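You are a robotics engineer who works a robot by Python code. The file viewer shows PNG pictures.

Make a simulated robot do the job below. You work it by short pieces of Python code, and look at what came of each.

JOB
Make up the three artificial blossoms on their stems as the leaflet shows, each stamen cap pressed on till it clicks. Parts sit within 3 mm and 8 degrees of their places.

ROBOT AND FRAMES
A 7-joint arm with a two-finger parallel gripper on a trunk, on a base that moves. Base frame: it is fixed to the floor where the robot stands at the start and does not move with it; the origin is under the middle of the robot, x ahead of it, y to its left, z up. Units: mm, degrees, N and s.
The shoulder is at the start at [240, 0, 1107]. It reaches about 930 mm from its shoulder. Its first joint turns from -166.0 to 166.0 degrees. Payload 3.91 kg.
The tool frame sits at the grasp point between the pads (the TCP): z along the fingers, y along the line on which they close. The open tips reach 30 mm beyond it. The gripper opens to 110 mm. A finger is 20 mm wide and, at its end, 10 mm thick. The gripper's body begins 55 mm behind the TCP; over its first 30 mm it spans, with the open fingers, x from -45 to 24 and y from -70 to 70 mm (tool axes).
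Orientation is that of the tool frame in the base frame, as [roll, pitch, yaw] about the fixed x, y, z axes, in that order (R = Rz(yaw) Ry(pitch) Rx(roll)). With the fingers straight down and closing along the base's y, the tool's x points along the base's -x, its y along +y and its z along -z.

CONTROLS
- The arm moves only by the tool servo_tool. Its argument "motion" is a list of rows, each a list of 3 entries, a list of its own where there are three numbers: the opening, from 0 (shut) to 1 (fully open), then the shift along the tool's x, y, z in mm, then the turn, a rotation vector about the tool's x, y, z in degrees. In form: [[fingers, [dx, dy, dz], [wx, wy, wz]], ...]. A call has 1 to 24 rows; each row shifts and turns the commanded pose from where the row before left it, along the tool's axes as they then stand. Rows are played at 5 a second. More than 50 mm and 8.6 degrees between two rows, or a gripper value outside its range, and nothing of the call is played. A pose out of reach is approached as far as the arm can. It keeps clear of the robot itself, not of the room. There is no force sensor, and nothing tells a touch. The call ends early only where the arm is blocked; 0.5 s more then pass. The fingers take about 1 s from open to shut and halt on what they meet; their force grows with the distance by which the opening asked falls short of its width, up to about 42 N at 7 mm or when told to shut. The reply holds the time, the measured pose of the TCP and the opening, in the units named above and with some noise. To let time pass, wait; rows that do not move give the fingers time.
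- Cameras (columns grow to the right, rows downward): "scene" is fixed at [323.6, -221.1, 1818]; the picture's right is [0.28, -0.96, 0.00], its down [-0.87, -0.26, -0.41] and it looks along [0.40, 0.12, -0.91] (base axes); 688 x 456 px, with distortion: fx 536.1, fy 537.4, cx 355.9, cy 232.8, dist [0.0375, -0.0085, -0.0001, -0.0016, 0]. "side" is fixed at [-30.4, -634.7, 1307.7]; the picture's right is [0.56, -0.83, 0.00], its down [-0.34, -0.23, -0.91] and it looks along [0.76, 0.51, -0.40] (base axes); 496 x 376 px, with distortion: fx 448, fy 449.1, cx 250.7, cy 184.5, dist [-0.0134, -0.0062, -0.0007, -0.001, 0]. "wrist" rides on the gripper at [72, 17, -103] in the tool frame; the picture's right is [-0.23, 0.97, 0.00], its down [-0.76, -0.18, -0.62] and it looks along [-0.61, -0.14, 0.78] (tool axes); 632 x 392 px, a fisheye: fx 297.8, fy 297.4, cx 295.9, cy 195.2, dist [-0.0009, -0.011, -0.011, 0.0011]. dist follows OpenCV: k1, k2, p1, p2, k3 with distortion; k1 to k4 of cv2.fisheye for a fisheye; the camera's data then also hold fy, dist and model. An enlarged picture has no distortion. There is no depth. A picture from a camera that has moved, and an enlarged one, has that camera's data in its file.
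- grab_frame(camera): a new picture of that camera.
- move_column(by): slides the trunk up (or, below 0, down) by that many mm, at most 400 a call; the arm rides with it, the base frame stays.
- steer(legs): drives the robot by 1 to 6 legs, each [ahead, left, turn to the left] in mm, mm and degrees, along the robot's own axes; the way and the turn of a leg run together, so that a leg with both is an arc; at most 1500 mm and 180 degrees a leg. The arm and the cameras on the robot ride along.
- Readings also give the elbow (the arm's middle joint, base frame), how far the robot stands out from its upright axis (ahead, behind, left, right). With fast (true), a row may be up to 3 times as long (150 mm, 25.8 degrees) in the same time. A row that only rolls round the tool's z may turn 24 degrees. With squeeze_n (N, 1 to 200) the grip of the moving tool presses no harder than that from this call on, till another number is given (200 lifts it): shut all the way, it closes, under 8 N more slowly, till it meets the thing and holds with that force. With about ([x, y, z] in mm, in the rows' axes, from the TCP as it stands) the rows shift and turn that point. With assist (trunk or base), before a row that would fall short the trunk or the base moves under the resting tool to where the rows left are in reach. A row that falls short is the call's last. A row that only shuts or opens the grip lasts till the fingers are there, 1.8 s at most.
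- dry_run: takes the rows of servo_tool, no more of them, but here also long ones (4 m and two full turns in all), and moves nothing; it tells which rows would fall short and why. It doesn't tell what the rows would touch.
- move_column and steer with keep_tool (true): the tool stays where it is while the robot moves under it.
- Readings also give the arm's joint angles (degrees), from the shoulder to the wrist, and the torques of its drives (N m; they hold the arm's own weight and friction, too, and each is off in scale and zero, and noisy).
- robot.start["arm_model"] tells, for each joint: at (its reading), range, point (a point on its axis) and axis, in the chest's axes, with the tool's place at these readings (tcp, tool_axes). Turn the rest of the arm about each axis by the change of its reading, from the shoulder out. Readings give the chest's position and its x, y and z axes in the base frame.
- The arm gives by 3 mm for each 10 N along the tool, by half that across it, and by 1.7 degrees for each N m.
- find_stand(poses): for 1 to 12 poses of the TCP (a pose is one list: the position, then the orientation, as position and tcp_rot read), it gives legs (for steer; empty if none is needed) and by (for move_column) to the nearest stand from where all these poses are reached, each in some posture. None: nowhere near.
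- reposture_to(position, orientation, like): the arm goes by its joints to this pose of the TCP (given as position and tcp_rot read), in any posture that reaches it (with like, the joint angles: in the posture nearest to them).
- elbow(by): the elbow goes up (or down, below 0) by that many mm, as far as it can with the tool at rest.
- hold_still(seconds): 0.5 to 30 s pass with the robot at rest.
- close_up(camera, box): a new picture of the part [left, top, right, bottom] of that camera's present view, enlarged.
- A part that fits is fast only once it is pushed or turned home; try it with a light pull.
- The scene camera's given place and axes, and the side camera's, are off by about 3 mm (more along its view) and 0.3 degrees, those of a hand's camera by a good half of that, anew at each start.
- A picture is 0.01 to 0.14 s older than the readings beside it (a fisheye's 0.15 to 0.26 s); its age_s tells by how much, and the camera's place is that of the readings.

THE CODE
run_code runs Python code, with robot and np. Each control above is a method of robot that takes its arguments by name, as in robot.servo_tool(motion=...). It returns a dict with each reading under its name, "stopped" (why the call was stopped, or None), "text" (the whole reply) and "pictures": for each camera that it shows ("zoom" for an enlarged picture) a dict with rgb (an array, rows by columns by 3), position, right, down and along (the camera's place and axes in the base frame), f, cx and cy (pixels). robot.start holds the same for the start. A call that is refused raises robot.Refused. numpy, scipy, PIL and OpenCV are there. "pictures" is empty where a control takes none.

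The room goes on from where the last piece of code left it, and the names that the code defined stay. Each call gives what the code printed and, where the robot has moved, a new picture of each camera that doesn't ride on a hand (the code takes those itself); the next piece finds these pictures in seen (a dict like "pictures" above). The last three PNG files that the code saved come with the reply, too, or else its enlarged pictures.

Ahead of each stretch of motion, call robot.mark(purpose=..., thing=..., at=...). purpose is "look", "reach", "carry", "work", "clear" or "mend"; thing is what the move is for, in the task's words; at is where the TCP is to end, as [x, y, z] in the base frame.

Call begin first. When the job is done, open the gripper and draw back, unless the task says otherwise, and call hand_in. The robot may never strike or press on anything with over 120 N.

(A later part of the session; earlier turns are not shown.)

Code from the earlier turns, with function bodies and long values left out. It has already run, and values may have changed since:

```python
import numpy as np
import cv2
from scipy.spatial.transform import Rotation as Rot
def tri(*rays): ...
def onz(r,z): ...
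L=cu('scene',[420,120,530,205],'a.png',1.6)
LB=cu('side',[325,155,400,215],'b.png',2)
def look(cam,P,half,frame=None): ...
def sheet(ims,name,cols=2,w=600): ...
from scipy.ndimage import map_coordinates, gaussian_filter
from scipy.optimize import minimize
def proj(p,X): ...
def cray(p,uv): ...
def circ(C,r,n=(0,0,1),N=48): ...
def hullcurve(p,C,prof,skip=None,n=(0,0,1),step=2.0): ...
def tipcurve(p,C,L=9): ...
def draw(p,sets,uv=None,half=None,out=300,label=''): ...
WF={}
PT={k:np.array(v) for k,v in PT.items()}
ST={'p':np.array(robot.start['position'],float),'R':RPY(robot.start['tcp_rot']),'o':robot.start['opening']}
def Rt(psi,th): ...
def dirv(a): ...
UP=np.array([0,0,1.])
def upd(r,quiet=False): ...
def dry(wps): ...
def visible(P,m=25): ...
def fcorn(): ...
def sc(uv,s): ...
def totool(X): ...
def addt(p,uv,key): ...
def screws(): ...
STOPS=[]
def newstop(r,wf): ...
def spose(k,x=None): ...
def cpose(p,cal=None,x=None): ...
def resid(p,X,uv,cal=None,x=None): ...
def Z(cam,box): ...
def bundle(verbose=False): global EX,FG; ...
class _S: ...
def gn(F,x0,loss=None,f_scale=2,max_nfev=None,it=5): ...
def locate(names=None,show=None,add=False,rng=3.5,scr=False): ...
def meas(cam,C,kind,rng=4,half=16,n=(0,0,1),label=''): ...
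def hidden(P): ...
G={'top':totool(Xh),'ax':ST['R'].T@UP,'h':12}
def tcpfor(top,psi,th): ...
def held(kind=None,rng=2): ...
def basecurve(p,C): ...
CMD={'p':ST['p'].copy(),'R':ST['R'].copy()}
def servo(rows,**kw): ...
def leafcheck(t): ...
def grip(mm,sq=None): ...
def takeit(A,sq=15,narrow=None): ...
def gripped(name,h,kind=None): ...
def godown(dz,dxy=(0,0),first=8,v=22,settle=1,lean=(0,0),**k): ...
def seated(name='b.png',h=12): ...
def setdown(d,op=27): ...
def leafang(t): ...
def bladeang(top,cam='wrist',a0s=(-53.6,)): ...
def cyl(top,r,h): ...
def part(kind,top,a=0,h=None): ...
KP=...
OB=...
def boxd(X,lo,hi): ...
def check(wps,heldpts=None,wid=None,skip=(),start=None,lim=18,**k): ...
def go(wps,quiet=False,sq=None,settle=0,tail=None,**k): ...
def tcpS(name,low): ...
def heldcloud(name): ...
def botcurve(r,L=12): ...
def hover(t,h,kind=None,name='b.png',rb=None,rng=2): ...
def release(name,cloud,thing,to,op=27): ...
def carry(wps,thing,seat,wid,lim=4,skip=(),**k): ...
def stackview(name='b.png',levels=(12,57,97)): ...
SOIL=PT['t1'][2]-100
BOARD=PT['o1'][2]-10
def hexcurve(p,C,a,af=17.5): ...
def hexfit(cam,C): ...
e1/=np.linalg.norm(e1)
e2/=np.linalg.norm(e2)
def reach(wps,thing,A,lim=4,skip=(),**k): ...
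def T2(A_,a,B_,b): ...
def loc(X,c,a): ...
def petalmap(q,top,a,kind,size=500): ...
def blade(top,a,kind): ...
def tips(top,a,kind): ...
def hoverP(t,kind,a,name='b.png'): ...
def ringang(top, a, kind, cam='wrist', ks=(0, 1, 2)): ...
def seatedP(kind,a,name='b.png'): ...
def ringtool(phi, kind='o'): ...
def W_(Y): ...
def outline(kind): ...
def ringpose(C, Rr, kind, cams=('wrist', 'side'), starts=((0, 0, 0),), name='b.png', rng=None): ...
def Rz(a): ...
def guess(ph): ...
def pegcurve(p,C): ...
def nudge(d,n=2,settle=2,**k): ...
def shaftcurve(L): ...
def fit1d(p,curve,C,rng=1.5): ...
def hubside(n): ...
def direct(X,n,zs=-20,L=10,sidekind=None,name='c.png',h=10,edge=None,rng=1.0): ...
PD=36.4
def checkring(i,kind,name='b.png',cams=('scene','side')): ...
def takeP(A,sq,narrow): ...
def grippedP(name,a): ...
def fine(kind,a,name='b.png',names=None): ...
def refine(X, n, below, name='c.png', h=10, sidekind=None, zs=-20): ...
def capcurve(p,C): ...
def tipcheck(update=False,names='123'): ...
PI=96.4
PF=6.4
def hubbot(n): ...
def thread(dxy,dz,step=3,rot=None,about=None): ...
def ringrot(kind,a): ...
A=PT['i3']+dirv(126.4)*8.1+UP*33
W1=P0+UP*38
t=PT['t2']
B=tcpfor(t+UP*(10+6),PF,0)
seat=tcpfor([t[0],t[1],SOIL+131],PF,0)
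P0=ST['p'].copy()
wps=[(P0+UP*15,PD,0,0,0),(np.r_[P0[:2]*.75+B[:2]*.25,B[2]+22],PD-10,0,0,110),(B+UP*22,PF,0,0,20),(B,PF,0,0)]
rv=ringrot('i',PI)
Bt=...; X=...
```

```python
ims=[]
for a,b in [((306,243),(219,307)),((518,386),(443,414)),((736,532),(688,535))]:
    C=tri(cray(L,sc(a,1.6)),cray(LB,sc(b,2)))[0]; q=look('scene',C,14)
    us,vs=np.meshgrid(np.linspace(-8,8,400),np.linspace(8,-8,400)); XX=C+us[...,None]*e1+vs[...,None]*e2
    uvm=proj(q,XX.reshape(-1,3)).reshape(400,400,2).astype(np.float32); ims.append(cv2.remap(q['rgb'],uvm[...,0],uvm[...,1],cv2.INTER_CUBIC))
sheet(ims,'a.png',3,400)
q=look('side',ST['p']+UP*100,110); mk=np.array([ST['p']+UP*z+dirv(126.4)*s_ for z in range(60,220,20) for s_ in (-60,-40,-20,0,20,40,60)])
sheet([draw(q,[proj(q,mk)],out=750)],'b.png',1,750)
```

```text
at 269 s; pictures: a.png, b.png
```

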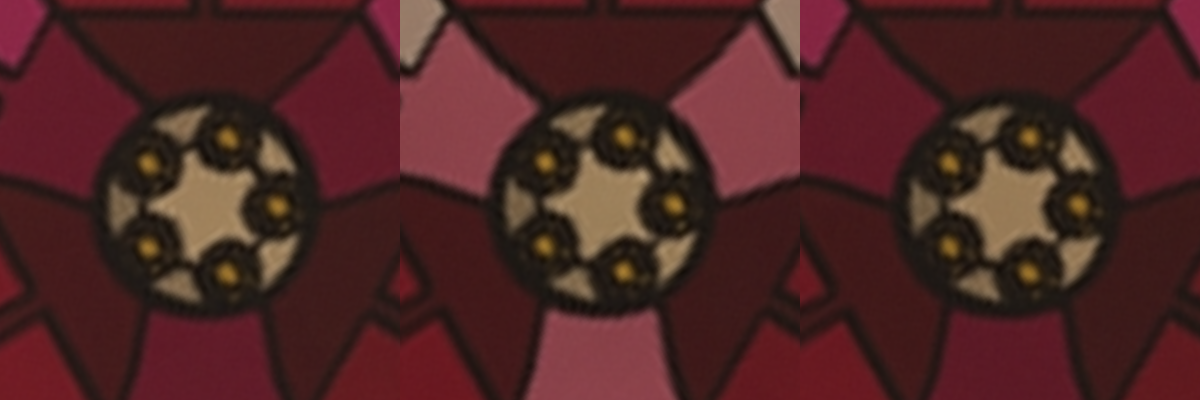

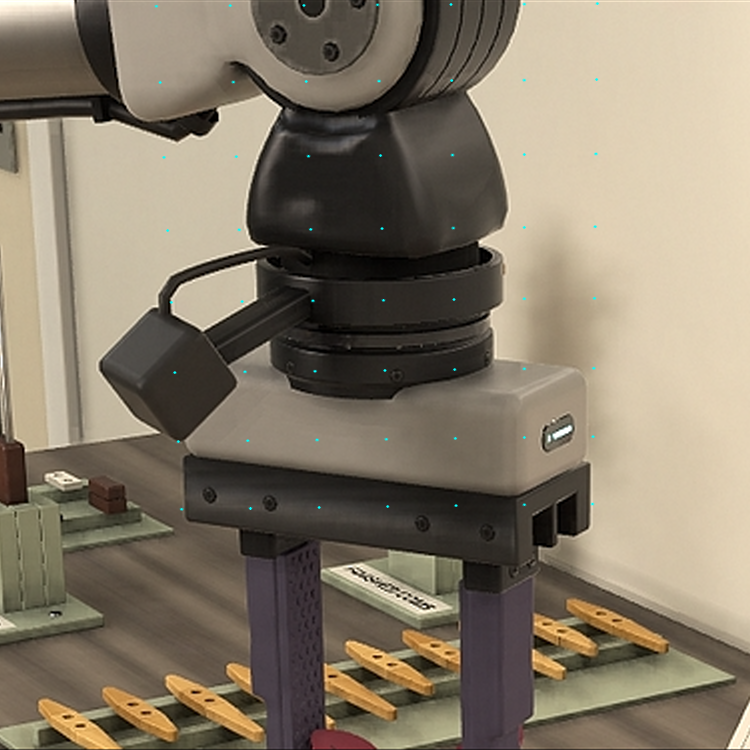

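```python
def anthers(C,cams=('scene','side'),n=UP,rng=3,fitz=True,r0=4.3):
    qs=[look(c_,C,14,WF['f'] if c_=='wrist' else None) for c_ in cams]; Ys=[]
    for q in qs:
        im=q['rgb'].astype(float); R_,o=cpose(q); k=q['f']/((C-o)@R_[:,2]); y=np.clip((np.minimum(im[...,0],im[...,1]*1.35)-im[...,2])/(im[...,0]+8)-0.62,0,.15)*(im[...,1]>0.5*im[...,0]); Ys.append(gaussian_filter(y,0.9*k))
    def pts(x): return np.array([C+x[:3]*[1,1,fitz]+dirv(x[3]+72*k)*r0 for k in range(5)])
    def f(x): return -sum(map_coordinates(Y,proj(q,pts(x))[:,::-1].T,order=1).mean() for q,Y in zip(qs,Ys))
    g=[np.array([a,b,0,c_]) for a in np.arange(-rng,rng+.1,1) for b in np.arange(-rng,rng+.1,1) for c_ in range(0,72,9)]
    x=min(g,key=f).astype(float); x=minimize(f,x,method='Nelder-Mead',options=dict(initial_simplex=np.vstack([x,x+np.diag([.5,.5,.8,5])]),xatol=.01,fatol=1e-7)).x
    return C+x[:3]*[1,1,fitz],x[3]%72,[draw(q,[proj(q,pts(x))],proj(q,C)[0],11*q['f']/np.linalg.norm(C-cpose(q)[1]),260) for q in qs],-f(x)
KA={};ims=[]
for n in KP:
    c_,a,im,v=anthers(KP[n]+UP*42.5); KA[n]=(c_,a); ims+=im; print(n,c_,c_[2]-BOARD,a,v)
sheet(ims,'a.png',6,260)
OB['i3']=part('i',np.r_[t[:2],SOIL+131],PI)
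def tcpK(n,psi,th,low=18):
    return np.r_[KP[n][:2],BOARD+low+30*np.cos(np.radians(th))]+dirv(psi)*24*np.sin(np.radians(th))
for psi,th in [(130,0),(130,-12),(130,-18),(110,-15),(90,-15),(-50,25),(-30,30)]:
    A=tcpK('k3',psi,th); print(psi,th); check([(A,psi,th,24)],start=(A+UP*120,psi,th,24),lim=25)
```

```text
k1 [846.59 -56.03 852.34] 42.456514883270074 61.85497016059773 0.13913795840654924
k2 [ 728.85 -356.78  852.35] 42.46723381079357 61.27981789061674 0.26780068675758484
k3 [ 633.44 -308.2   852.29] 42.401253301393695 3.6193014809448294 0.2636751846915678
130 0
   near: {('planter', 'fin'): (14.6, 0.83), ('l3', 'fin'): (16.3, 1.0), ('l3', 'body'): (17.2, 1.0), ('k3', 'fin'): (5.9, 1.0), ('c3', 'body'): (24.1, 1.0), ('o2', 'fin'): (24.7, 0.58), ('o2', 'body'): (0.0, 0.62), ('i2', 'body'): (0.0, 0.54)}
130 -12
   near: {('planter', 'fin'): (14.8, 0.67), ('l3', 'fin'): (16.4, 0.46), ('l3', 'body'): (23.7, 1.0), ('k3', 'fin'): (5.9, 1.0), ('o2', 'fin'): (24.7, 0.0), ('o2', 'body'): (8.6, 0.67), ('i2', 'body'): (17.2, 0.54)}
130 -18
   near: {('planter', 'fin'): (14.3, 0.67), ('l3', 'fin'): (16.3, 0.46), ('k3', 'fin'): (5.9, 1.0), ('o2', 'fin'): (24.3, 0.0), ('o2', 'body'): (17.3, 0.67)}
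110 -15
   near: {('planter', 'fin'): (7.9, 0.67), ('l3', 'fin'): (11.5, 0.46), ('l3', 'body'): (24.9, 1.0), ('k3', 'fin'): (5.9, 0.67), ('o2', 'fin'): (17.7, 0.0), ('o2', 'body'): (5.8, 0.67), ('i2', 'body'): (22.4, 0.58)}
90 -15
   near: {('planter', 'fin'): (3.4, 0.92), ('l3', 'fin'): (6.2, 0.46), ('l3', 'body'): (23.4, 1.0), ('k3', 'fin'): (5.8, 0.67), ('o2', 'fin'): (13.5, 0.0), ('o2', 'body'): (5.1, 0.67), ('i2', 'body'): (15.5, 0.58)}
-50 25
   near: {('planter', 'fin'): (14.0, 0.67), ('l3', 'fin'): (16.2, 0.5), ('k3', 'fin'): (5.9, 1.0), ('o2', 'fin'): (24.1, 0.0), ('i2', 'cam'): (8.5, 1.0)}
-30 30
   near: {('planter', 'fin'): (19.1, 0.67), ('l3', 'fin'): (15.6, 0.5), ('k3', 'fin'): (5.8, 0.67), ('i2', 'cam'): (13.2, 1.0)}
at 269 s; pictures: a.png
```

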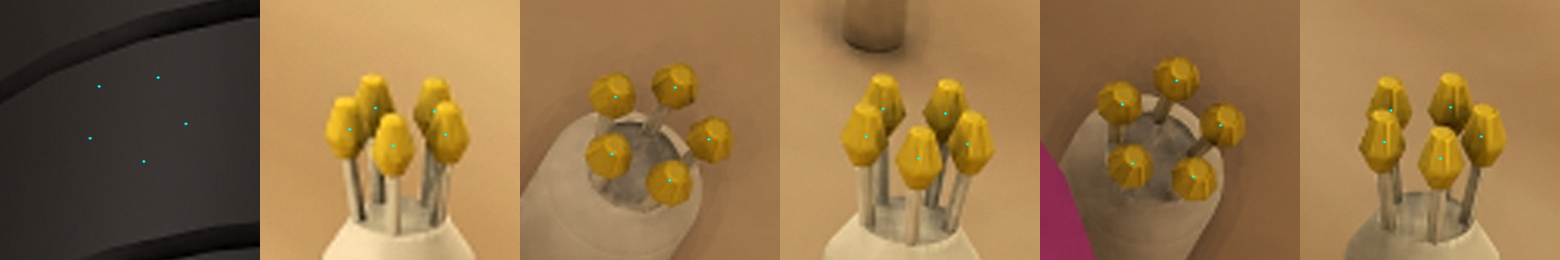

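```python
print(KP['k1'])
for n in KA: KP[n]=np.r_[KA[n][0][:2],BOARD]; OB[n]=cyl(KP[n]+UP*45,6.2,45)
P0=ST['p'].copy(); pk=30.; A=tcpK('k1',pk,0); W1=P0+UP*36
release('i3',OB['i3'],'red inner petals',W1,68)
reach([(W1,PF,0,68,15),(W1+[70,30,0],12,0,55,35),(A+UP*95+[-12,-5,0],pk-2,0,28,50),(A+UP*12,pk,0,26)],'stamen cap',A,lim=2.5)
def capfix(n):
    C=KP[n]+UP*42.45; c_,a,im,v=anthers(C,('wrist',),fitz=False); c2,a2,im2,v2=anthers(C,('scene','side'),rng=1)
    print('   wrist sees',c_-C,a,round(v,3),'fixed',c2-C,a2,round(v2,3)); sheet(im+im2,'a.png',3,260); return c_,a
c_,a=capfix('k1')
checkring('2','i',name='b.png'); checkring('2','o',name=None); tipcheck()
```

```text
[845.24 -55.99 809.89]
t 269.9 p [622.8, -145.2, 1023.1] rot [179.8, -0.3, -173.3] open 67.9 stopped None 
   q [-40.3, 101.2, 77.3, 118.8, 73.9, 95.5, 92.9] tq [0.55, 15.22, -8.11, -2.4, -0.14, 0.1, -0.04]
   near: {('k1', 'fin'): (6.7, 0.9), ('o3', 'fin'): (6.2, 0.0), ('i3', 'fin'): (3.1, 0.0)}
t 273.2 p [845.3, -55.8, 867.1] rot [179.9, -0.2, -149.8] open 25.9 stopped None 
   q [-32.8, 88.9, 94.1, 76.1, 89.9, 86.0, 106.4] tq [-0.15, 21.76, -8.73, -0.27, -0.15, 0.11, -0.05]
   rows 16 aim [846.59 -56.03 869.89] read err [-1.29  0.23 -2.79]
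   located [845.35 -55.96 866.72] x [0. 0. 0. 0. 0. 0.] rot [-0.03  0.21  0.2 ] {}
   aim err [-1.24  0.06 -3.17] true-cmd [ 0.26  1.01 -0.5 ]
   wrist sees [-0.64  0.08  0.  ] 62.78269859910594 0.124 fixed [ 0.14  0.1  -0.07] 61.7589887505368 0.137
   i2 off [ 0.56  0.2  -0.6 ] rot [-1.17 -0.4  -0.93] score 4.0
   o2 off [-0.05 -0.01  0.05] rot [-0.6   0.03 -1.15] score 3.4
   t1 [('scene', [0.04, -0.0], 2.9), ('side', [-0.02, 0.02], 2.6)] [0.01 0.02 0.01] [0.03, 0.03]
   t2 [('scene', [0.02, 0.07], 2.7), ('side', [-0.04, 0.04], 2.0)] [0.07 0.03 0.02] [0.01, 0.01]
   t3 [('scene', [0.01, -0.01], 2.8), ('side', [0.0, 0.02], 3.0)] [-0.02  0.    0.03] [0.01, 0.01]
at 273 s; pictures: scene, side, a.png, b.png, c.png
```

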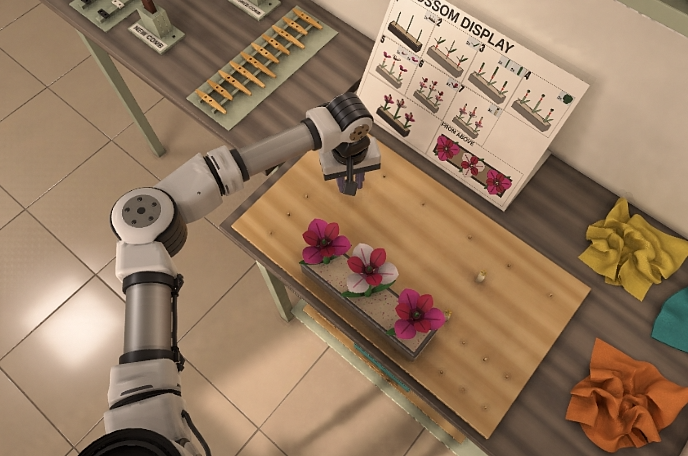

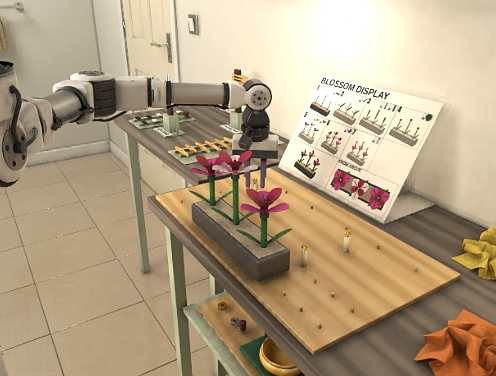

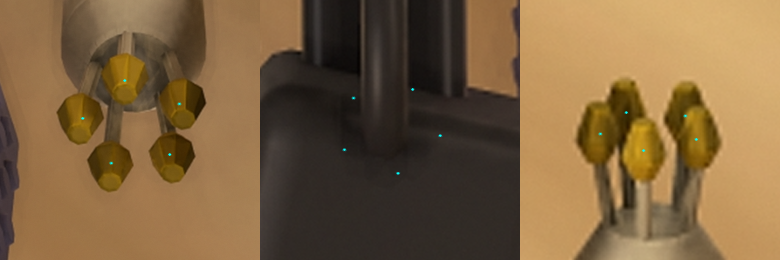

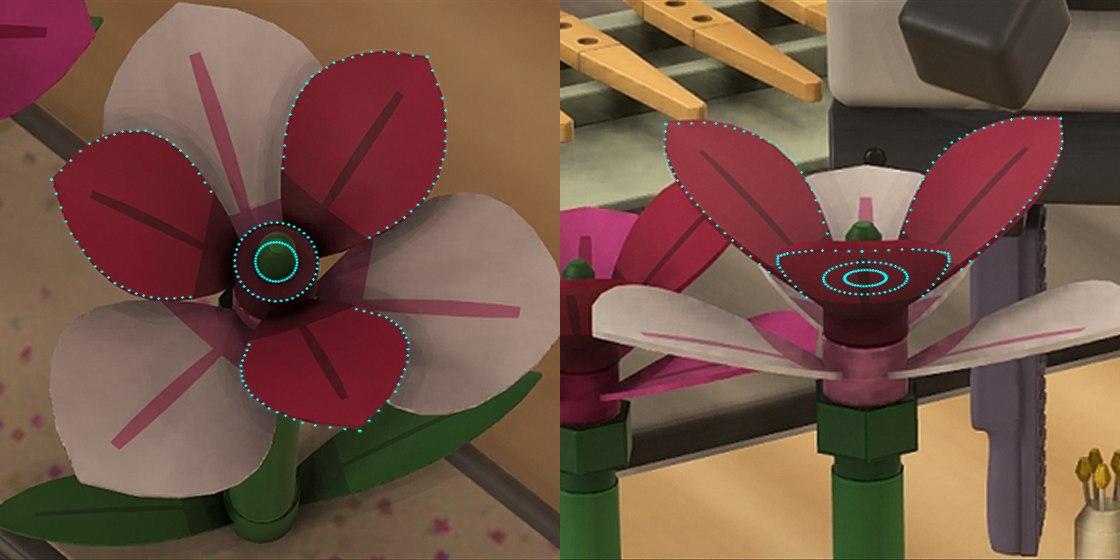

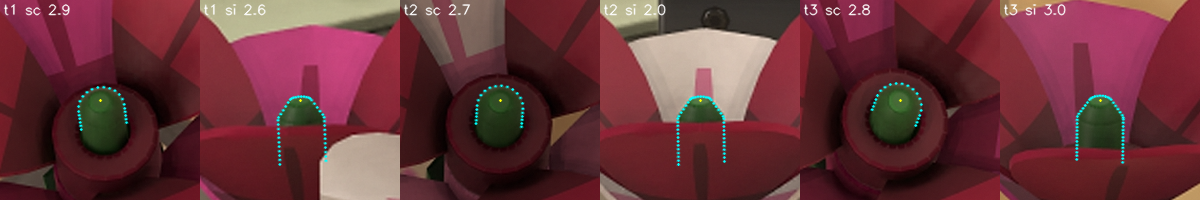

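```python
def capbot(n=UP): return lambda p,C: hullcurve(p,C,[(0,6),(10,6)],1,n=n)
def grippedK(n):
    locate([]); C=KP[n]+UP*42.45; c_,a,im,v=anthers(C,('wrist',),fitz=False)
    p,uv,im2=meas('wrist',KP[n],capbot(),rng=2.5,label='bottom'); b=onz(cray(p,uv),BOARD); ax=(c_-b)/np.linalg.norm(c_-b)
    print('   anthers',totool(c_),a,'bottom',totool(b),'lean',np.degrees(ax[:2])); sheet(im+[im2],'a.png',2,260)
    G.update(top=totool(c_),bot=totool(b),ax=ST['R'].T@UP,yaw=a-ST['psi'])
def hoverK(name='b.png'):
    locate([n for n in ('t1','t2','t3') if PT[n] is not t]); Bt=ST['p']+ST['R']@G['bot']; n=ST['R']@G['ax']; ims=[]
    Cb=t-UP*8.8; p,uv,im=meas('wrist',Cb,[3.4,6.8],rng=2,label='hub'); ims.append(im); e_=Cb-onz(cray(p,uv),Cb[2])
    ST['p']=ST['p']+e_; STOPS[-1]['x'][:3]+=e_; Bt=Bt+e_; rs=[]
    for cam in ('wrist','side'):
        p,uv,im=meas(cam,Bt,capbot(n),rng=2.5,label='bottom'); rs.append(cray(p,uv)); ims.append(im)
    B2,er=tri(*rs); C=B2+n*42.45; c_,a,im,v=anthers(C,('wrist',),fitz=False); ims+=im
    print('   hub shift',e_,'bottom model',Bt-t,'seen',B2-t,er,'anthers off axis',(c_-B2)[:2],'heading',round(a,1),'aim err',ST['p']-ST['aim'])
    G['bot']=totool(B2); q3=look('wrist',t,14,WF['f']);q4=look('side',t+UP*3,14)
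    ims+=[draw(x,[proj(x,circ(t,1.4,N=16)),proj(x,circ(B2,6,n)),proj(x,circ(Cb,7))],out=300) for x in (q3,q4)]; sheet(ims,name,6,300)
    return B2
A=np.r_[c_[:2],BOARD+48]
takeit(A,sq=12,narrow=20); grippedK('k1'); HP=heldcloud('k1'); OB.pop('k1')
assert 10<ST['o']<12.8
t=PT['t1']; pp=30.4-G['yaw']; print(pp)
def tcpB(b,psi,th): return np.array(b)-Rt(psi,th)@G['bot']
B=tcpB(t+UP*7,pp,0); seat=tcpB(t-UP*9,pp,0); P0=ST['p'].copy()
wps=[(P0+UP*15,pk,0,0,0),(np.r_[P0[:2]*.8+B[:2]*.2,B[2]+30],pk-10,0,0,80),(B+UP*30,pp,0,0,22),(B,pp,0,0)]
check([(seat,pp,0,21)],start=(B,pp,0,21))
carry(wps,'stamen cap',seat,12,sq=200)
B2=hoverK()
```

```text
t 274.7 p [847.4, -55.0, 858.1] rot [179.8, -0.2, -149.8] open 12.2 stopped None 
   q [-32.6, 88.3, 94.6, 75.6, 90.4, 85.4, 106.8] tq [0.39, 21.35, -8.65, -0.45, -0.13, 0.1, -0.05]
   located [846.41 -54.17 857.7 ] x [0. 0. 0. 0. 0. 0.] rot [0.08 0.26 0.2 ] {}
   anthers [ 0.51 -0.08  5.37] 64.04697952016761 bottom [ 0.95 -0.39 47.82] lean [0.55 0.59]
-3.646979520167612
   near: {('t1', 'fin'): (11.3, 1.0), ('i1', 'fin'): (4.6, 1.0)}
   near: {('t1', 'held'): (7.2, 1.0), ('i1', 'held'): (13.2, 1.0)}
t 277.8 p [668.4, -63.9, 1015.6] rot [-180.0, -0.2, 176.0] open 11.2 stopped None 
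   q [-49.9, 99.1, 78.3, 114.6, 76.6, 96.7, 117.5] tq [-0.04, 14.96, -8.64, -1.93, -0.09, 0.03, -0.02]
   rows 15 aim [ 666.17  -61.69 1014.44] read err [ 2.23 -2.21  1.16]
   located [ 668.32  -64.61 1015.58] x [-0.06 -0.49  0.08  0.01 -0.03  0.08] rot [-0.08  0.15 -0.19] {'t2': 0.01, 't3': 0.01}
   hub shift [ 0.75 -0.27  0.  ] bottom model [ 2.78 -3.25  8.15] seen [ 2.69 -3.29  8.39] [0.05, 0.05] anthers off axis [0.48 0.24] heading 28.4 aim err [ 2.9  -3.19  1.14]
at 278 s; pictures: scene, side, a.png, b.png
```

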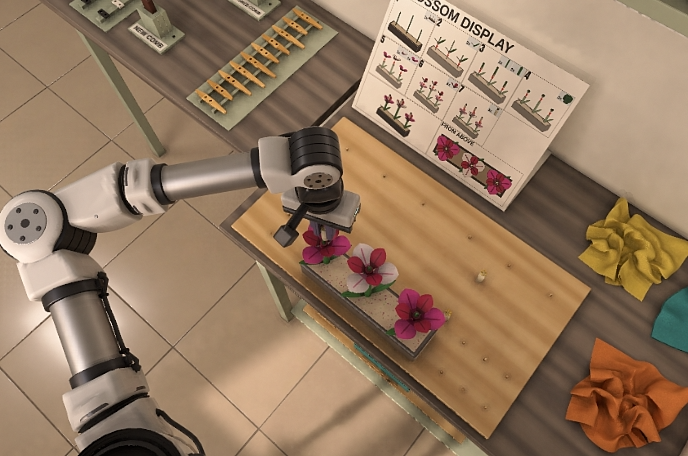

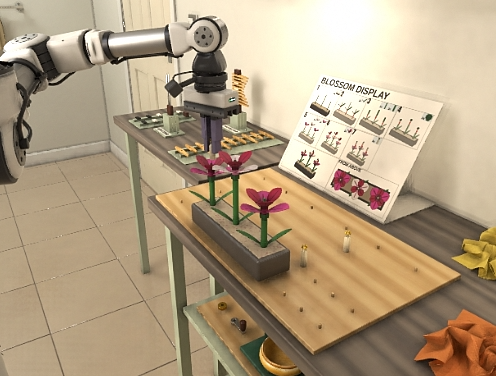

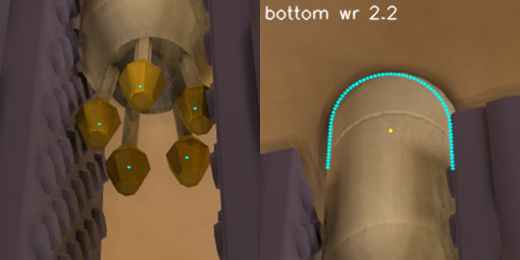

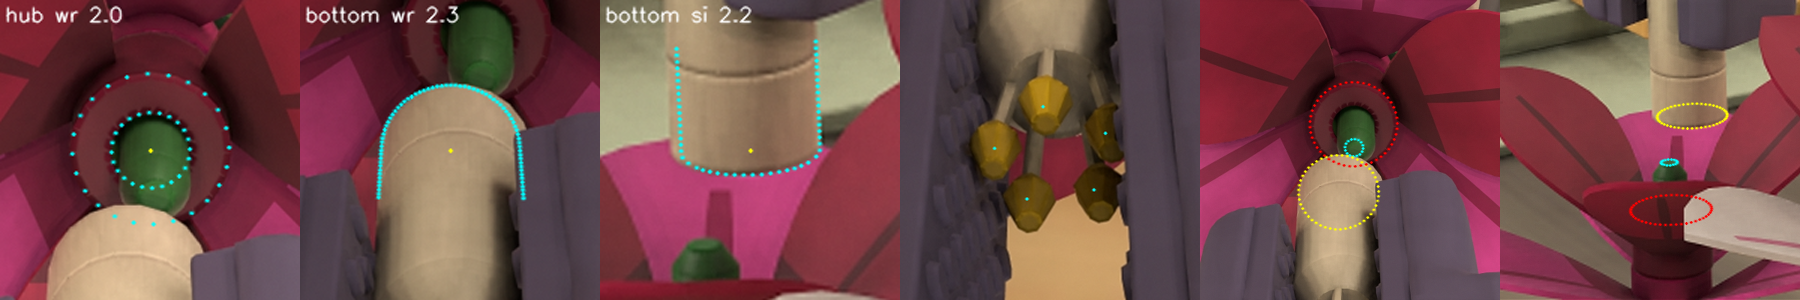

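```python
def capbot(n=UP): return lambda p,C: hullcurve(p,C,[(0,6.5),(10,6.5)],1,n=n)
def hoverK(name='b.png',relocate=True,ref='hub'):
    if relocate: locate([n for n in ('t1','t2','t3') if PT[n] is not t])
    Bt=ST['p']+ST['R']@G['bot']; n=ST['R']@G['ax']; ims=[]; Cb=t-UP*8.8
    if ref=='hub': p,uv,im=meas('wrist',Cb,[3.4,6.8],rng=2,label='hub'); e_=Cb-onz(cray(p,uv),Cb[2])
    else: p,uv,im=meas('wrist',t,lambda p,C:tipcurve(p,C,7),rng=1.5,label='tip'); e_=t-onz(cray(p,uv),t[2])
    ims.append(im); ST['p']=ST['p']+e_; STOPS[-1]['x'][:3]+=e_; Bt=Bt+e_; rs=[]
    for cam in ('wrist','side'):
        p,uv,im=meas(cam,Bt,capbot(n),rng=2.5,label='bottom'); rs.append(cray(p,uv)); ims.append(im)
    B2,er=tri(*rs); C=B2+n*42.45; c_,a,im,v=anthers(C,('wrist',),fitz=False); ims+=im
    print('   ref shift',e_,'bottom model',Bt-t,'seen',B2-t,er,'anthers off axis',(c_-B2)[:2],'heading',round(a,1),'aim err',ST['p']-ST['aim'])
    G['bot']=totool(B2); q3=look('wrist',t,14,WF['f']);q4=look('side',t+UP*3,14)
    ims+=[draw(x,[proj(x,circ(t,1.4,N=16)),proj(x,circ(B2,6.5,n)),proj(x,circ(Cb,7))],out=300) for x in (q3,q4)]; sheet(ims,name,6,300)
    return B2
B2=hoverK(relocate=False,ref='tip')
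```

```text
ref shift [ 0.24 -0.42  0.  ] bottom model [ 2.93 -3.71  8.39] seen [ 2.93 -3.06  8.7 ] [0.41, 0.41] anthers off axis [ 0.29 -0.37] heading 28.1 aim err [ 3.14 -3.6   1.14]
at 278 s; pictures: b.png
```

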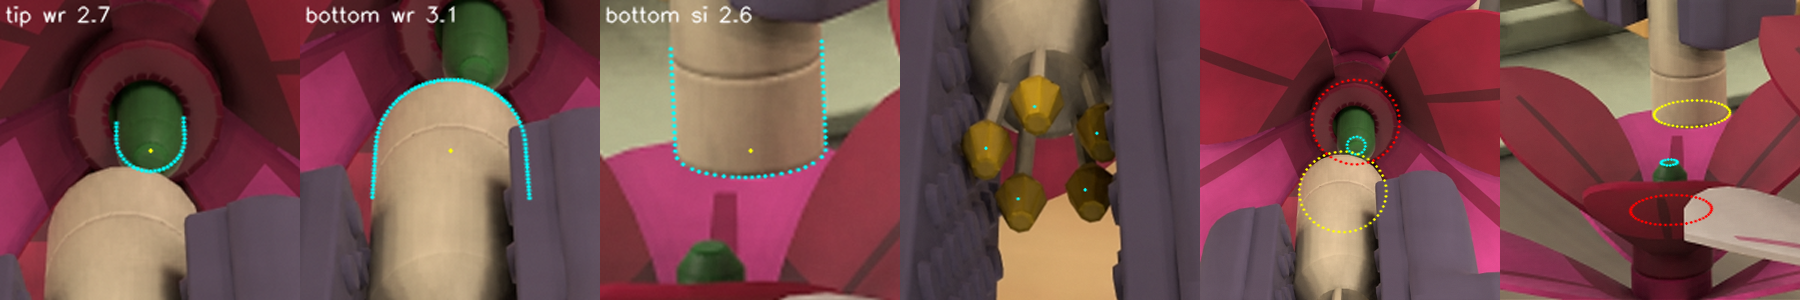

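```python
o=0; Rk=CMD['R'].T
ST['aim']=ST['p']+[-2.7,2.8,-5]
upd(servo([[0,(Rk@[-2.7,2.8,-1.5]).tolist(),[0,0,0]],[0,(Rk@[0,0,-2]).tolist(),[0,0,0]],[0,(Rk@[0,0,-1.5]).tolist(),[0,0,0]]]+[[0,[0,0,0],[0,0,0]]]*3))
B2=hoverK()
```

```text
t 279.1 p [664.6, -61.7, 1008.2] rot [-179.9, -0.3, 176.1] open 11.2 stopped None 
   q [-50.7, 98.6, 78.7, 115.6, 77.1, 96.3, 117.3] tq [0.33, 15.81, -8.44, -1.95, -0.1, 0.05, -0.03]
   located [ 665.01  -61.81 1008.7 ] x [ 0.56 -0.16  0.24 -0.   -0.    0.04] rot [-0.19  0.2  -0.23] {'t2': 0.01, 't3': 0.0}
   ref shift [0.82 0.37 0.  ] bottom model [-0.58  0.71  1.81] seen [-0.65  0.6   2.49] [0.12, 0.12] anthers off axis [-0.02 -0.03] heading 28.0 aim err [-0.77  1.05 -1.88]
at 279 s; pictures: scene, side, b.png
```

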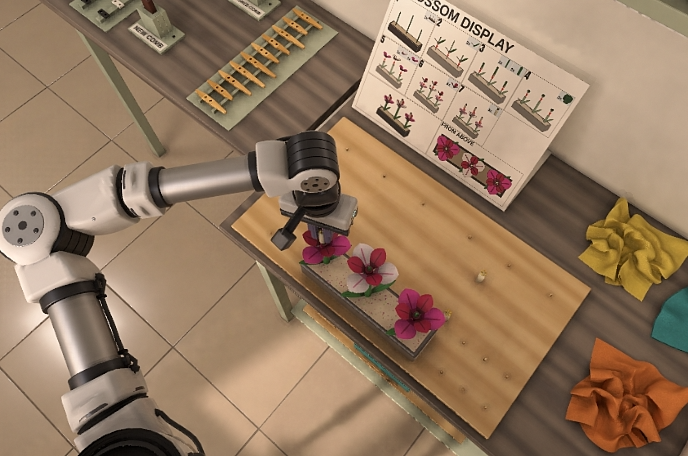

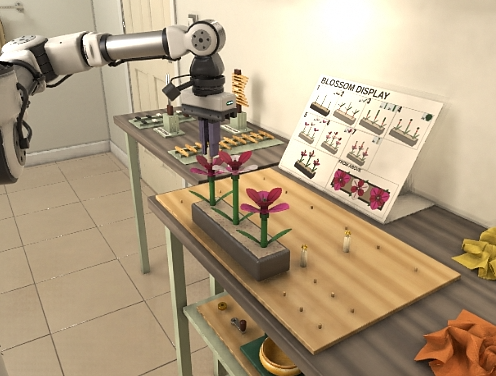

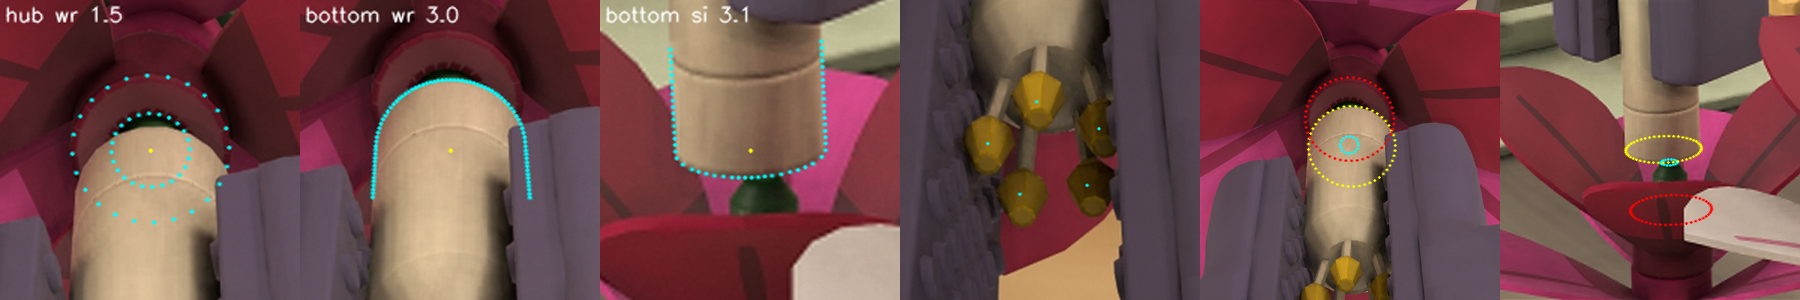

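```python
import inspect
B2=hoverK(relocate=True,ref='tip')
print(ST['p'],CMD['p'])
```

```text
   located [ 665.01  -61.82 1008.7 ] x [ 0.56 -0.16  0.24 -0.   -0.    0.04] rot [-0.19  0.2  -0.23] {'t2': 0.01, 't3': 0.0}
   ref shift [-1.34 -1.37  0.  ] bottom model [-2.8  -1.14  2.49] seen [-3.04 -1.12  3.53] [0.1, 0.1] anthers off axis [-0.5   0.11] heading 27.9 aim err [-2.93 -0.69 -1.88]
[ 663.68  -63.18 1008.7 ] [ 662.78  -61.68 1010.13]
at 279 s; pictures: b.png
```

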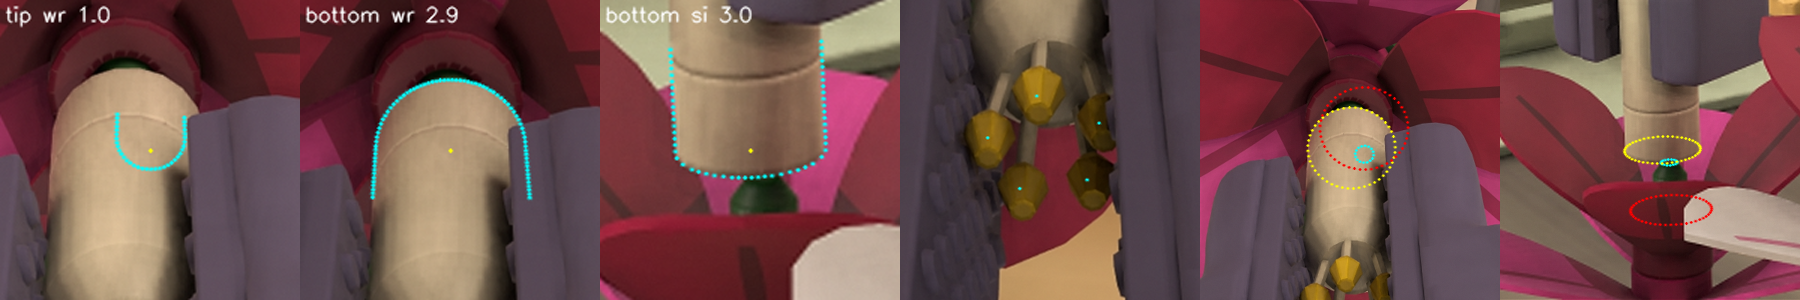

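```python
B2=hoverK(relocate=True,ref='hub')
print(ST['p'],CMD['p'],G['bot'])
```

```text
located [ 665.02  -61.81 1008.7 ] x [ 0.56 -0.16  0.24 -0.   -0.    0.04] rot [-0.19  0.2  -0.23] {'t2': 0.01, 't3': 0.0}
   ref shift [0.82 0.36 0.  ] bottom model [-0.88  0.61  3.53] seen [-0.61  0.61  2.49] [0.14, 0.14] anthers off axis [-0.07 -0.05] heading 28.0 aim err [-0.77  1.04 -1.88]
[ 665.84  -61.46 1008.7 ] [ 662.78  -61.68 1010.13] [ 1.1   0.12 46.59]
at 279 s; pictures: b.png
```

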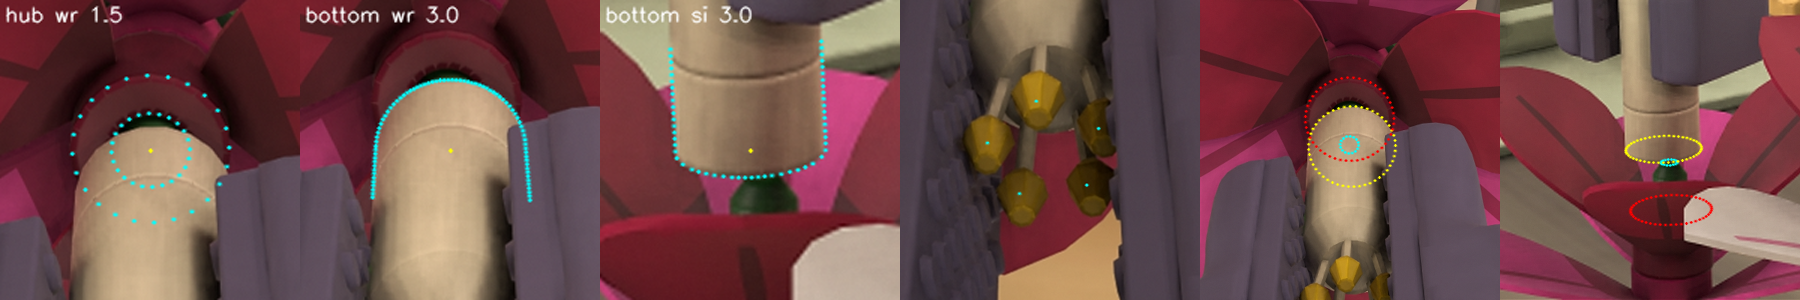

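```python
r0=ST['r']
robot.mark(purpose='work',thing='stamen cap',at=np.round(ST['p']+[0.6,-0.6,-11.3],1).tolist())
thread([0.6,-0.6],9.0,step=2.5)
r1=ST['r']
locate(['t2','t3'])
def capstate(name='b.png'):
    Bt=ST['p']+ST['R']@G['bot']; n=ST['R']@G['ax']
    C=Bt+n*42.45; c_,a,im,v=anthers(C,('wrist',),fitz=False)
    print('   model bottom-tip',Bt-t,'anthers in tool',totool(c_),'was',G['top'],'heading',round(a,1),'true-cmd',ST['p']-CMD['p'])
    q3=look('wrist',t,16,WF['f']);q4=look('side',t+UP*8,24)
    ims=im+[draw(x,[proj(x,circ(Bt,6.5,n)),proj(x,circ(t-UP*8.8,7))],out=450) for x in (q3,q4)]; sheet(ims,name,3,450)
capstate()
print(robot.start['arm_model'])
```

```text
t 280.3 p [666.2, -61.6, 1000.1] rot [-179.6, 0.1, 176.1] open 11.2 stopped None 
   q [-51.0, 97.9, 79.4, 116.2, 78.1, 95.5, 117.4] tq [-0.86, 14.95, -7.41, -1.33, -0.26, 0.79, 0.01]
   located [ 665.6   -62.06 1001.37] x [-0.51 -0.87  0.7  -0.04  0.02 -0.01] rot [-0.46 -0.11 -0.23] {'t2': 0.01}
   model bottom-tip [-0.59 -0.22 -4.85] anthers in tool [ 1.34 -0.1   4.15] was [ 0.51 -0.08  5.37] heading 28.4 true-cmd [2.22 0.22 0.24]
{'at': [-98.85, 99.58, 57.98, 130.71, 60.8, 106.72, 141.0], 'range': [[-164.0, 164.0], [-66.0, 124.0], [-147.0, 147.0], [2.0, 147.0], [-164.0, 164.0], [-115.0, 115.0], [-172.0, 172.0]], 'point': [[100.0, 0.0, 100.0], [100.0, 0.0, 0.0], [83.6, 105.2, 18.0], [75.4, 352.3, 78.4], [176.7, 309.9, 128.0], [358.9, 162.3, 198.4], [358.9, 162.3, 128.4]], 'axis': [[0.0, 0.0, -1.0], [0.9881, 0.1538, 0.0], [-0.1517, 0.9743, 0.1665], [0.5022, 0.221, -0.836], [0.7442, -0.6028, 0.2877], [0.6294, 0.7771, 0.0], [0.0, 0.0, -1.0]], 'slides': [False, False, False, False, False, False, False], 'tcp': [358.9, 162.3, -6.6], 'tool_axes': [[-1.0, 0.0, 0.0], [0.0, 1.0, 0.0], [0.0, 0.0, -1.0]]}
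at 280 s; pictures: scene, side, b.png
```

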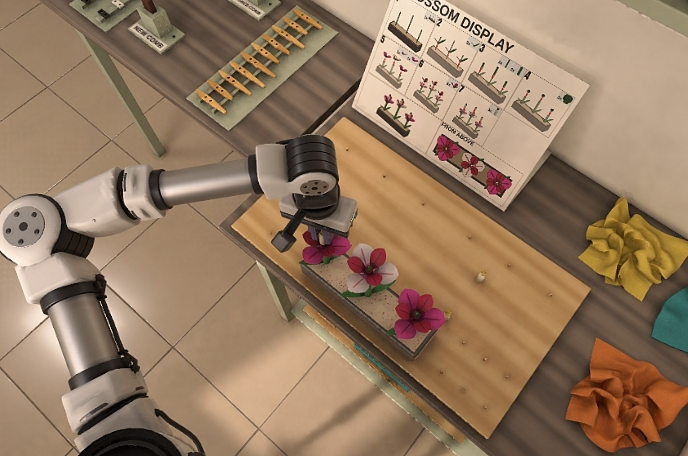

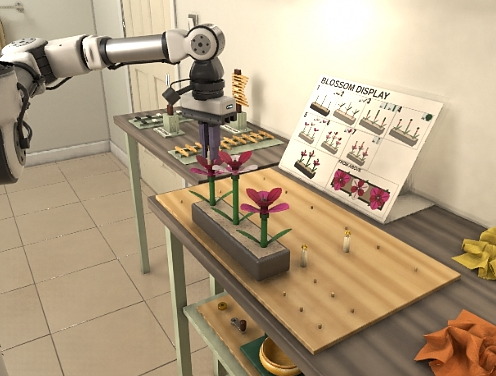

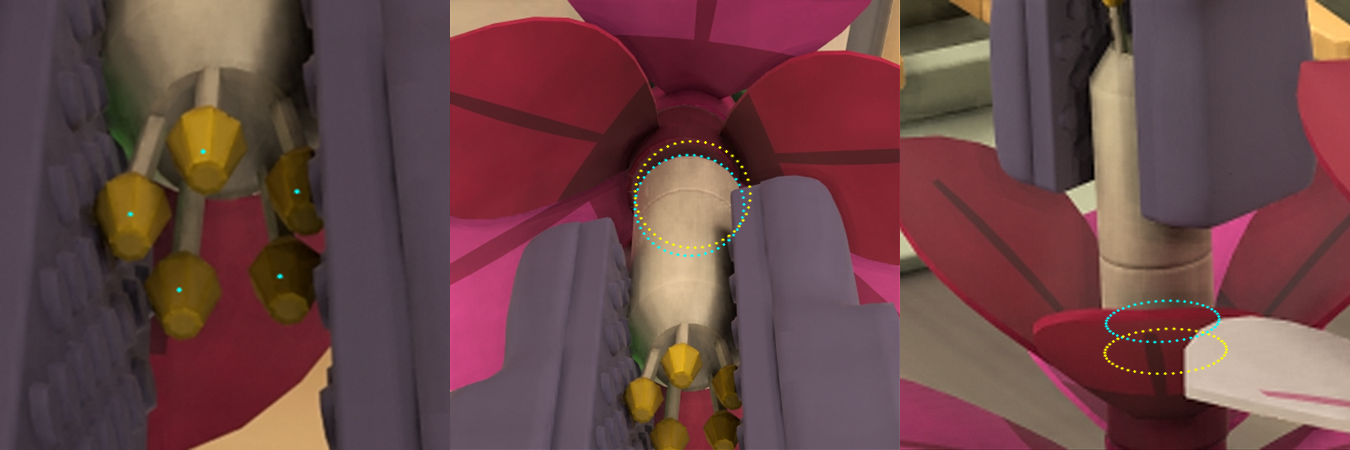

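```python
from scipy.ndimage import gaussian_filter1d
def groove(C,z0,cam='side',rng=5,half=50):
    q=look(cam,np.r_[C[:2],z0],14); R_,o=cpose(q); a0=np.degrees(np.arctan2(*(o-C)[1::-1])); g=q['rgb'].astype(float).mean(2)
    zs=np.arange(z0-rng,z0+rng,0.05); an=np.linspace(a0-half,a0+half,21)
    arc=lambda z: np.array([np.r_[C[:2],z]+dirv(a)*6.5 for a in an])
    v=np.array([map_coordinates(g,proj(q,arc(z))[:,::-1].T,order=1).mean() for z in zs])
    s=gaussian_filter1d(v,5)-gaussian_filter1d(v,16); i=np.argmin(s[10:-10])+10
    return zs[i],-s[i],draw(q,[proj(q,arc(zs[i])[::4])],out=300)
ims=[]
for n in ('k2','k3'):
    z,s,im=groove(np.r_[KP[n][:2],BOARD],BOARD+9,rng=3); print(n,z-BOARD,s); ims.append(im)
z,s,im=groove(t,t[2]+4,rng=4); print('held',z-t[2],s); ims.append(im); sheet(ims,'a.png',3,300)
AM=robot.start['arm_model']
def jac(r):
    q=np.array(r['joint angles'])-AM['at']; P=np.array(AM['point'],float); A=np.array(AM['axis'],float); T=np.array(AM['tcp'],float)
    for i in range(7):
        Rm=Rot.from_rotvec(A[i]*np.radians(q[i])).as_matrix()
        P[i+1:]=(P[i+1:]-P[i])@Rm.T+P[i]; A[i+1:]=A[i+1:]@Rm.T; T=Rm@(T-P[i])+P[i]
    return np.array([np.cross(A[i],T-P[i]) for i in range(7)])/1000, T+r['chest position']
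J,T=jac(ST['r']); print(J,T)
def force(r,r0):
    J,_=jac(r); d=np.array(r['joint torques'])-r0['joint torques']; return np.linalg.lstsq(J,d,rcond=None)[0], J[:,2]@d/(J[:,2]@J[:,2])
print(force(r1,r0))
```

```text
k2 9.449999999996862 12.599028360640446
k3 9.499999999996817 9.302126912833984
held 4.099999999996271 6.853700891803172
[[-0.06 -0.42 -0.  ]
 [ 0.07  0.08  0.22]
 [-0.07  0.12 -0.37]
 [-0.31 -0.13 -0.07]
 [ 0.19  0.08 -0.  ]
 [-0.08  0.19 -0.  ]
 [ 0.   -0.    0.  ]] [ 665.6   -60.33 1000.48]
(array([-2.56,  2.78, -2.14]), np.float64(-3.2665700172362824))
at 280 s; pictures: a.png
```

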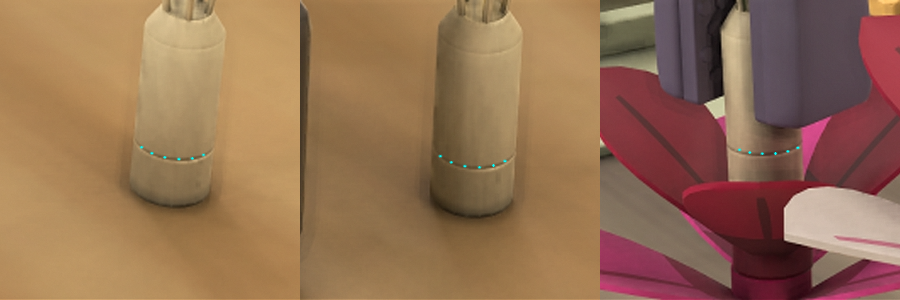

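```python
GZ=9.47
def capz(z0,name='b.png',rng=4):
    z,s,im=groove(t,t[2]+z0+GZ,rng=rng)
    q3=look('wrist',t,16,WF['f']);q4=look('side',t+UP*8,24)
    sheet([im]+[draw(x,[],out=400) for x in (q3,q4)],name,3,400)
    print('   cap bottom - tip',round(z-GZ-t[2],2),'score',round(s,1),'cmd z',round(CMD['p'][2],2),'read z',ST['r']['position'][2],'force',force(ST['r'],r1))
    return z-GZ-t[2]
print('before',CMD['p'],r1['position'])
nudge([0,0,-7.4],n=3,settle=2)
capz(-7.5)
```

```text
before [ 663.38  -62.28 1001.13] [666.2, -61.6, 1000.1]
t 281.3 p [666.4, -60.6, 998.2] rot [-179.8, 0.1, 176.1] open 11.2 stopped None 
   q [-50.7, 97.8, 79.9, 116.0, 78.5, 95.3, 117.3] tq [0.04, 12.85, -4.46, -0.85, -0.19, 0.3, -0.01]
   cap bottom - tip -8.15 score 10.3 cmd z 993.73 read z 998.2 force (array([ 1.38, -2.25, -9.08]), np.float64(-8.399026707165032))
at 281 s; pictures: scene, side, b.png
```

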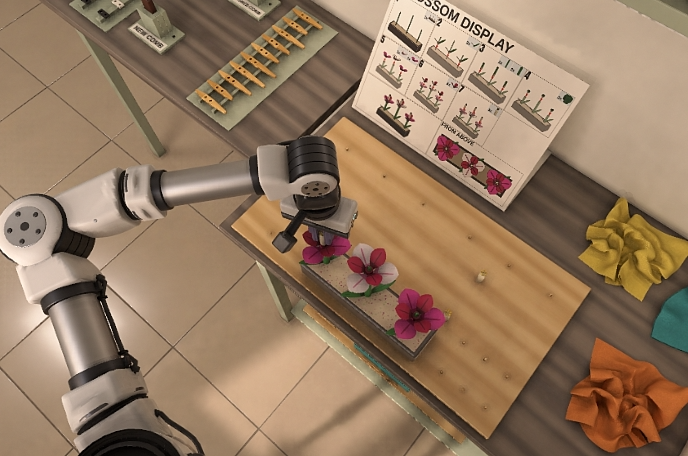

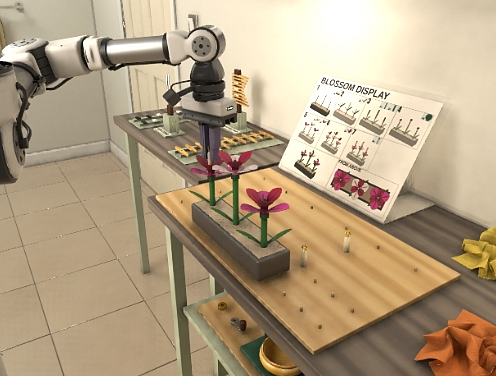

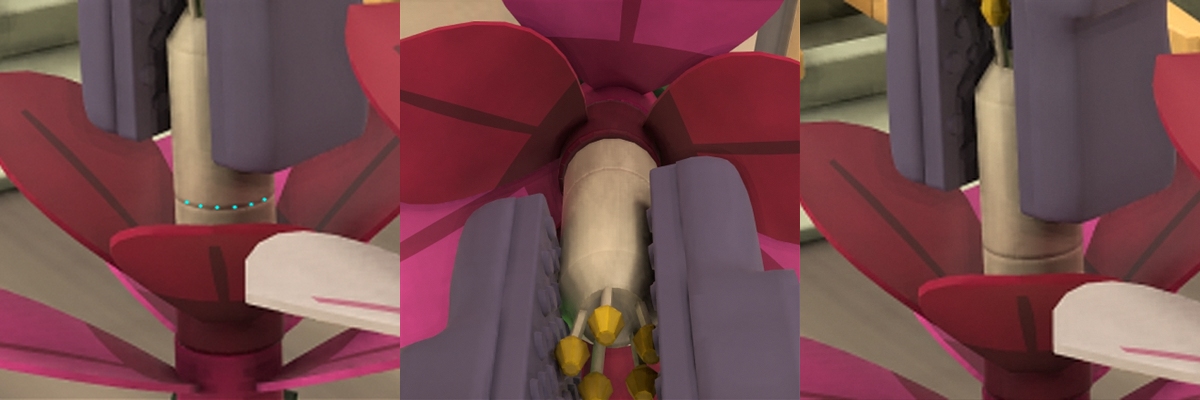

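```python
nudge([0,0,-5],n=2,settle=2)
capz(-8.5,rng=3)
```

```text
t 282.2 p [666.2, -60.5, 998.2] rot [-179.6, 0.5, 176.1] open 11.2 stopped None 
   q [-50.9, 97.7, 79.9, 116.2, 78.7, 95.1, 117.4] tq [-1.15, 10.56, -0.08, -0.16, -0.3, 1.01, -0.01]
   cap bottom - tip -8.15 score 9.9 cmd z 988.73 read z 998.2 force (array([ -0.01,   0.71, -19.82]), np.float64(-19.893871184311827))
at 282 s; pictures: scene, side, b.png
```

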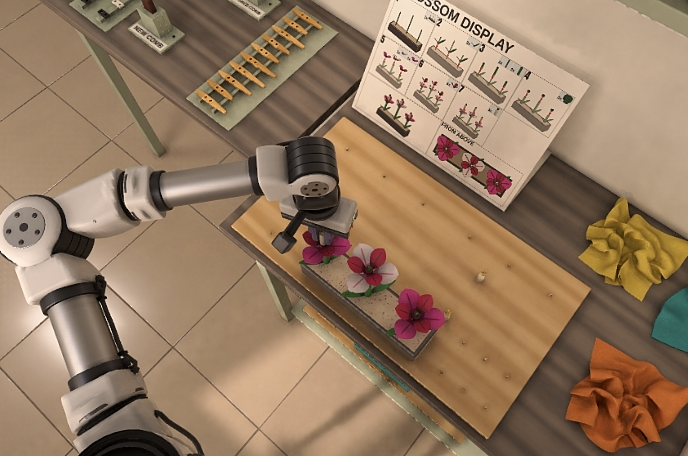

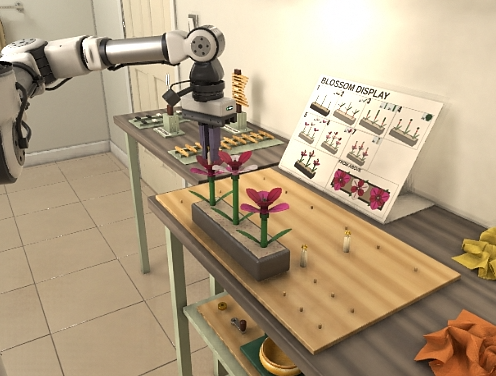

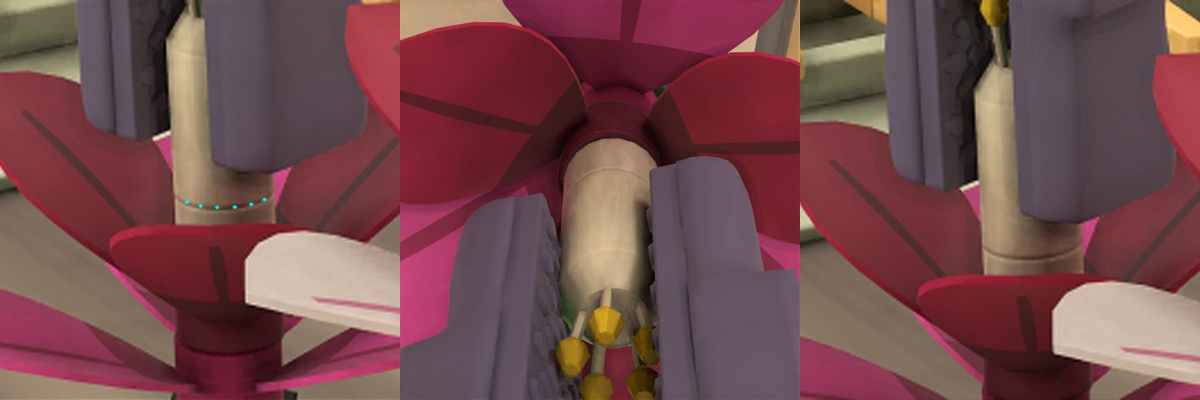

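```python
q=look('side',t-UP*10,18)
cur=[proj(q,circ(t+UP*dz,r)) for dz,r in ((1.32,6.5),(-8.15,6.5),(-18.8,7),(-28.8,7))]
a=draw(q,[],out=700); b=draw(q,cur,out=700)
q=look('wrist',t-UP*8.5,11,WF['f']); c=draw(q,[],out=700)
sheet([a,b,c],'a.png',3,600)
t3=PT['t3']; q=look('side',t3-UP*10,18)
cur=[proj(q,circ(t3+UP*dz,r)) for dz,r in ((0,1.4),(-8.8,7),(-18.8,7),(-28.8,7))]
a=draw(q,[],out=700); b=draw(q,cur,out=700)
q=look('scene',t3-UP*8,14); c=draw(q,[proj(q,circ(t3+UP*dz,r)) for dz,r in ((0,1.4),(-8.8,7))],out=700)
sheet([a,b,c],'b.png',3,600)
```

```text
at 282 s; pictures: a.png, b.png
```

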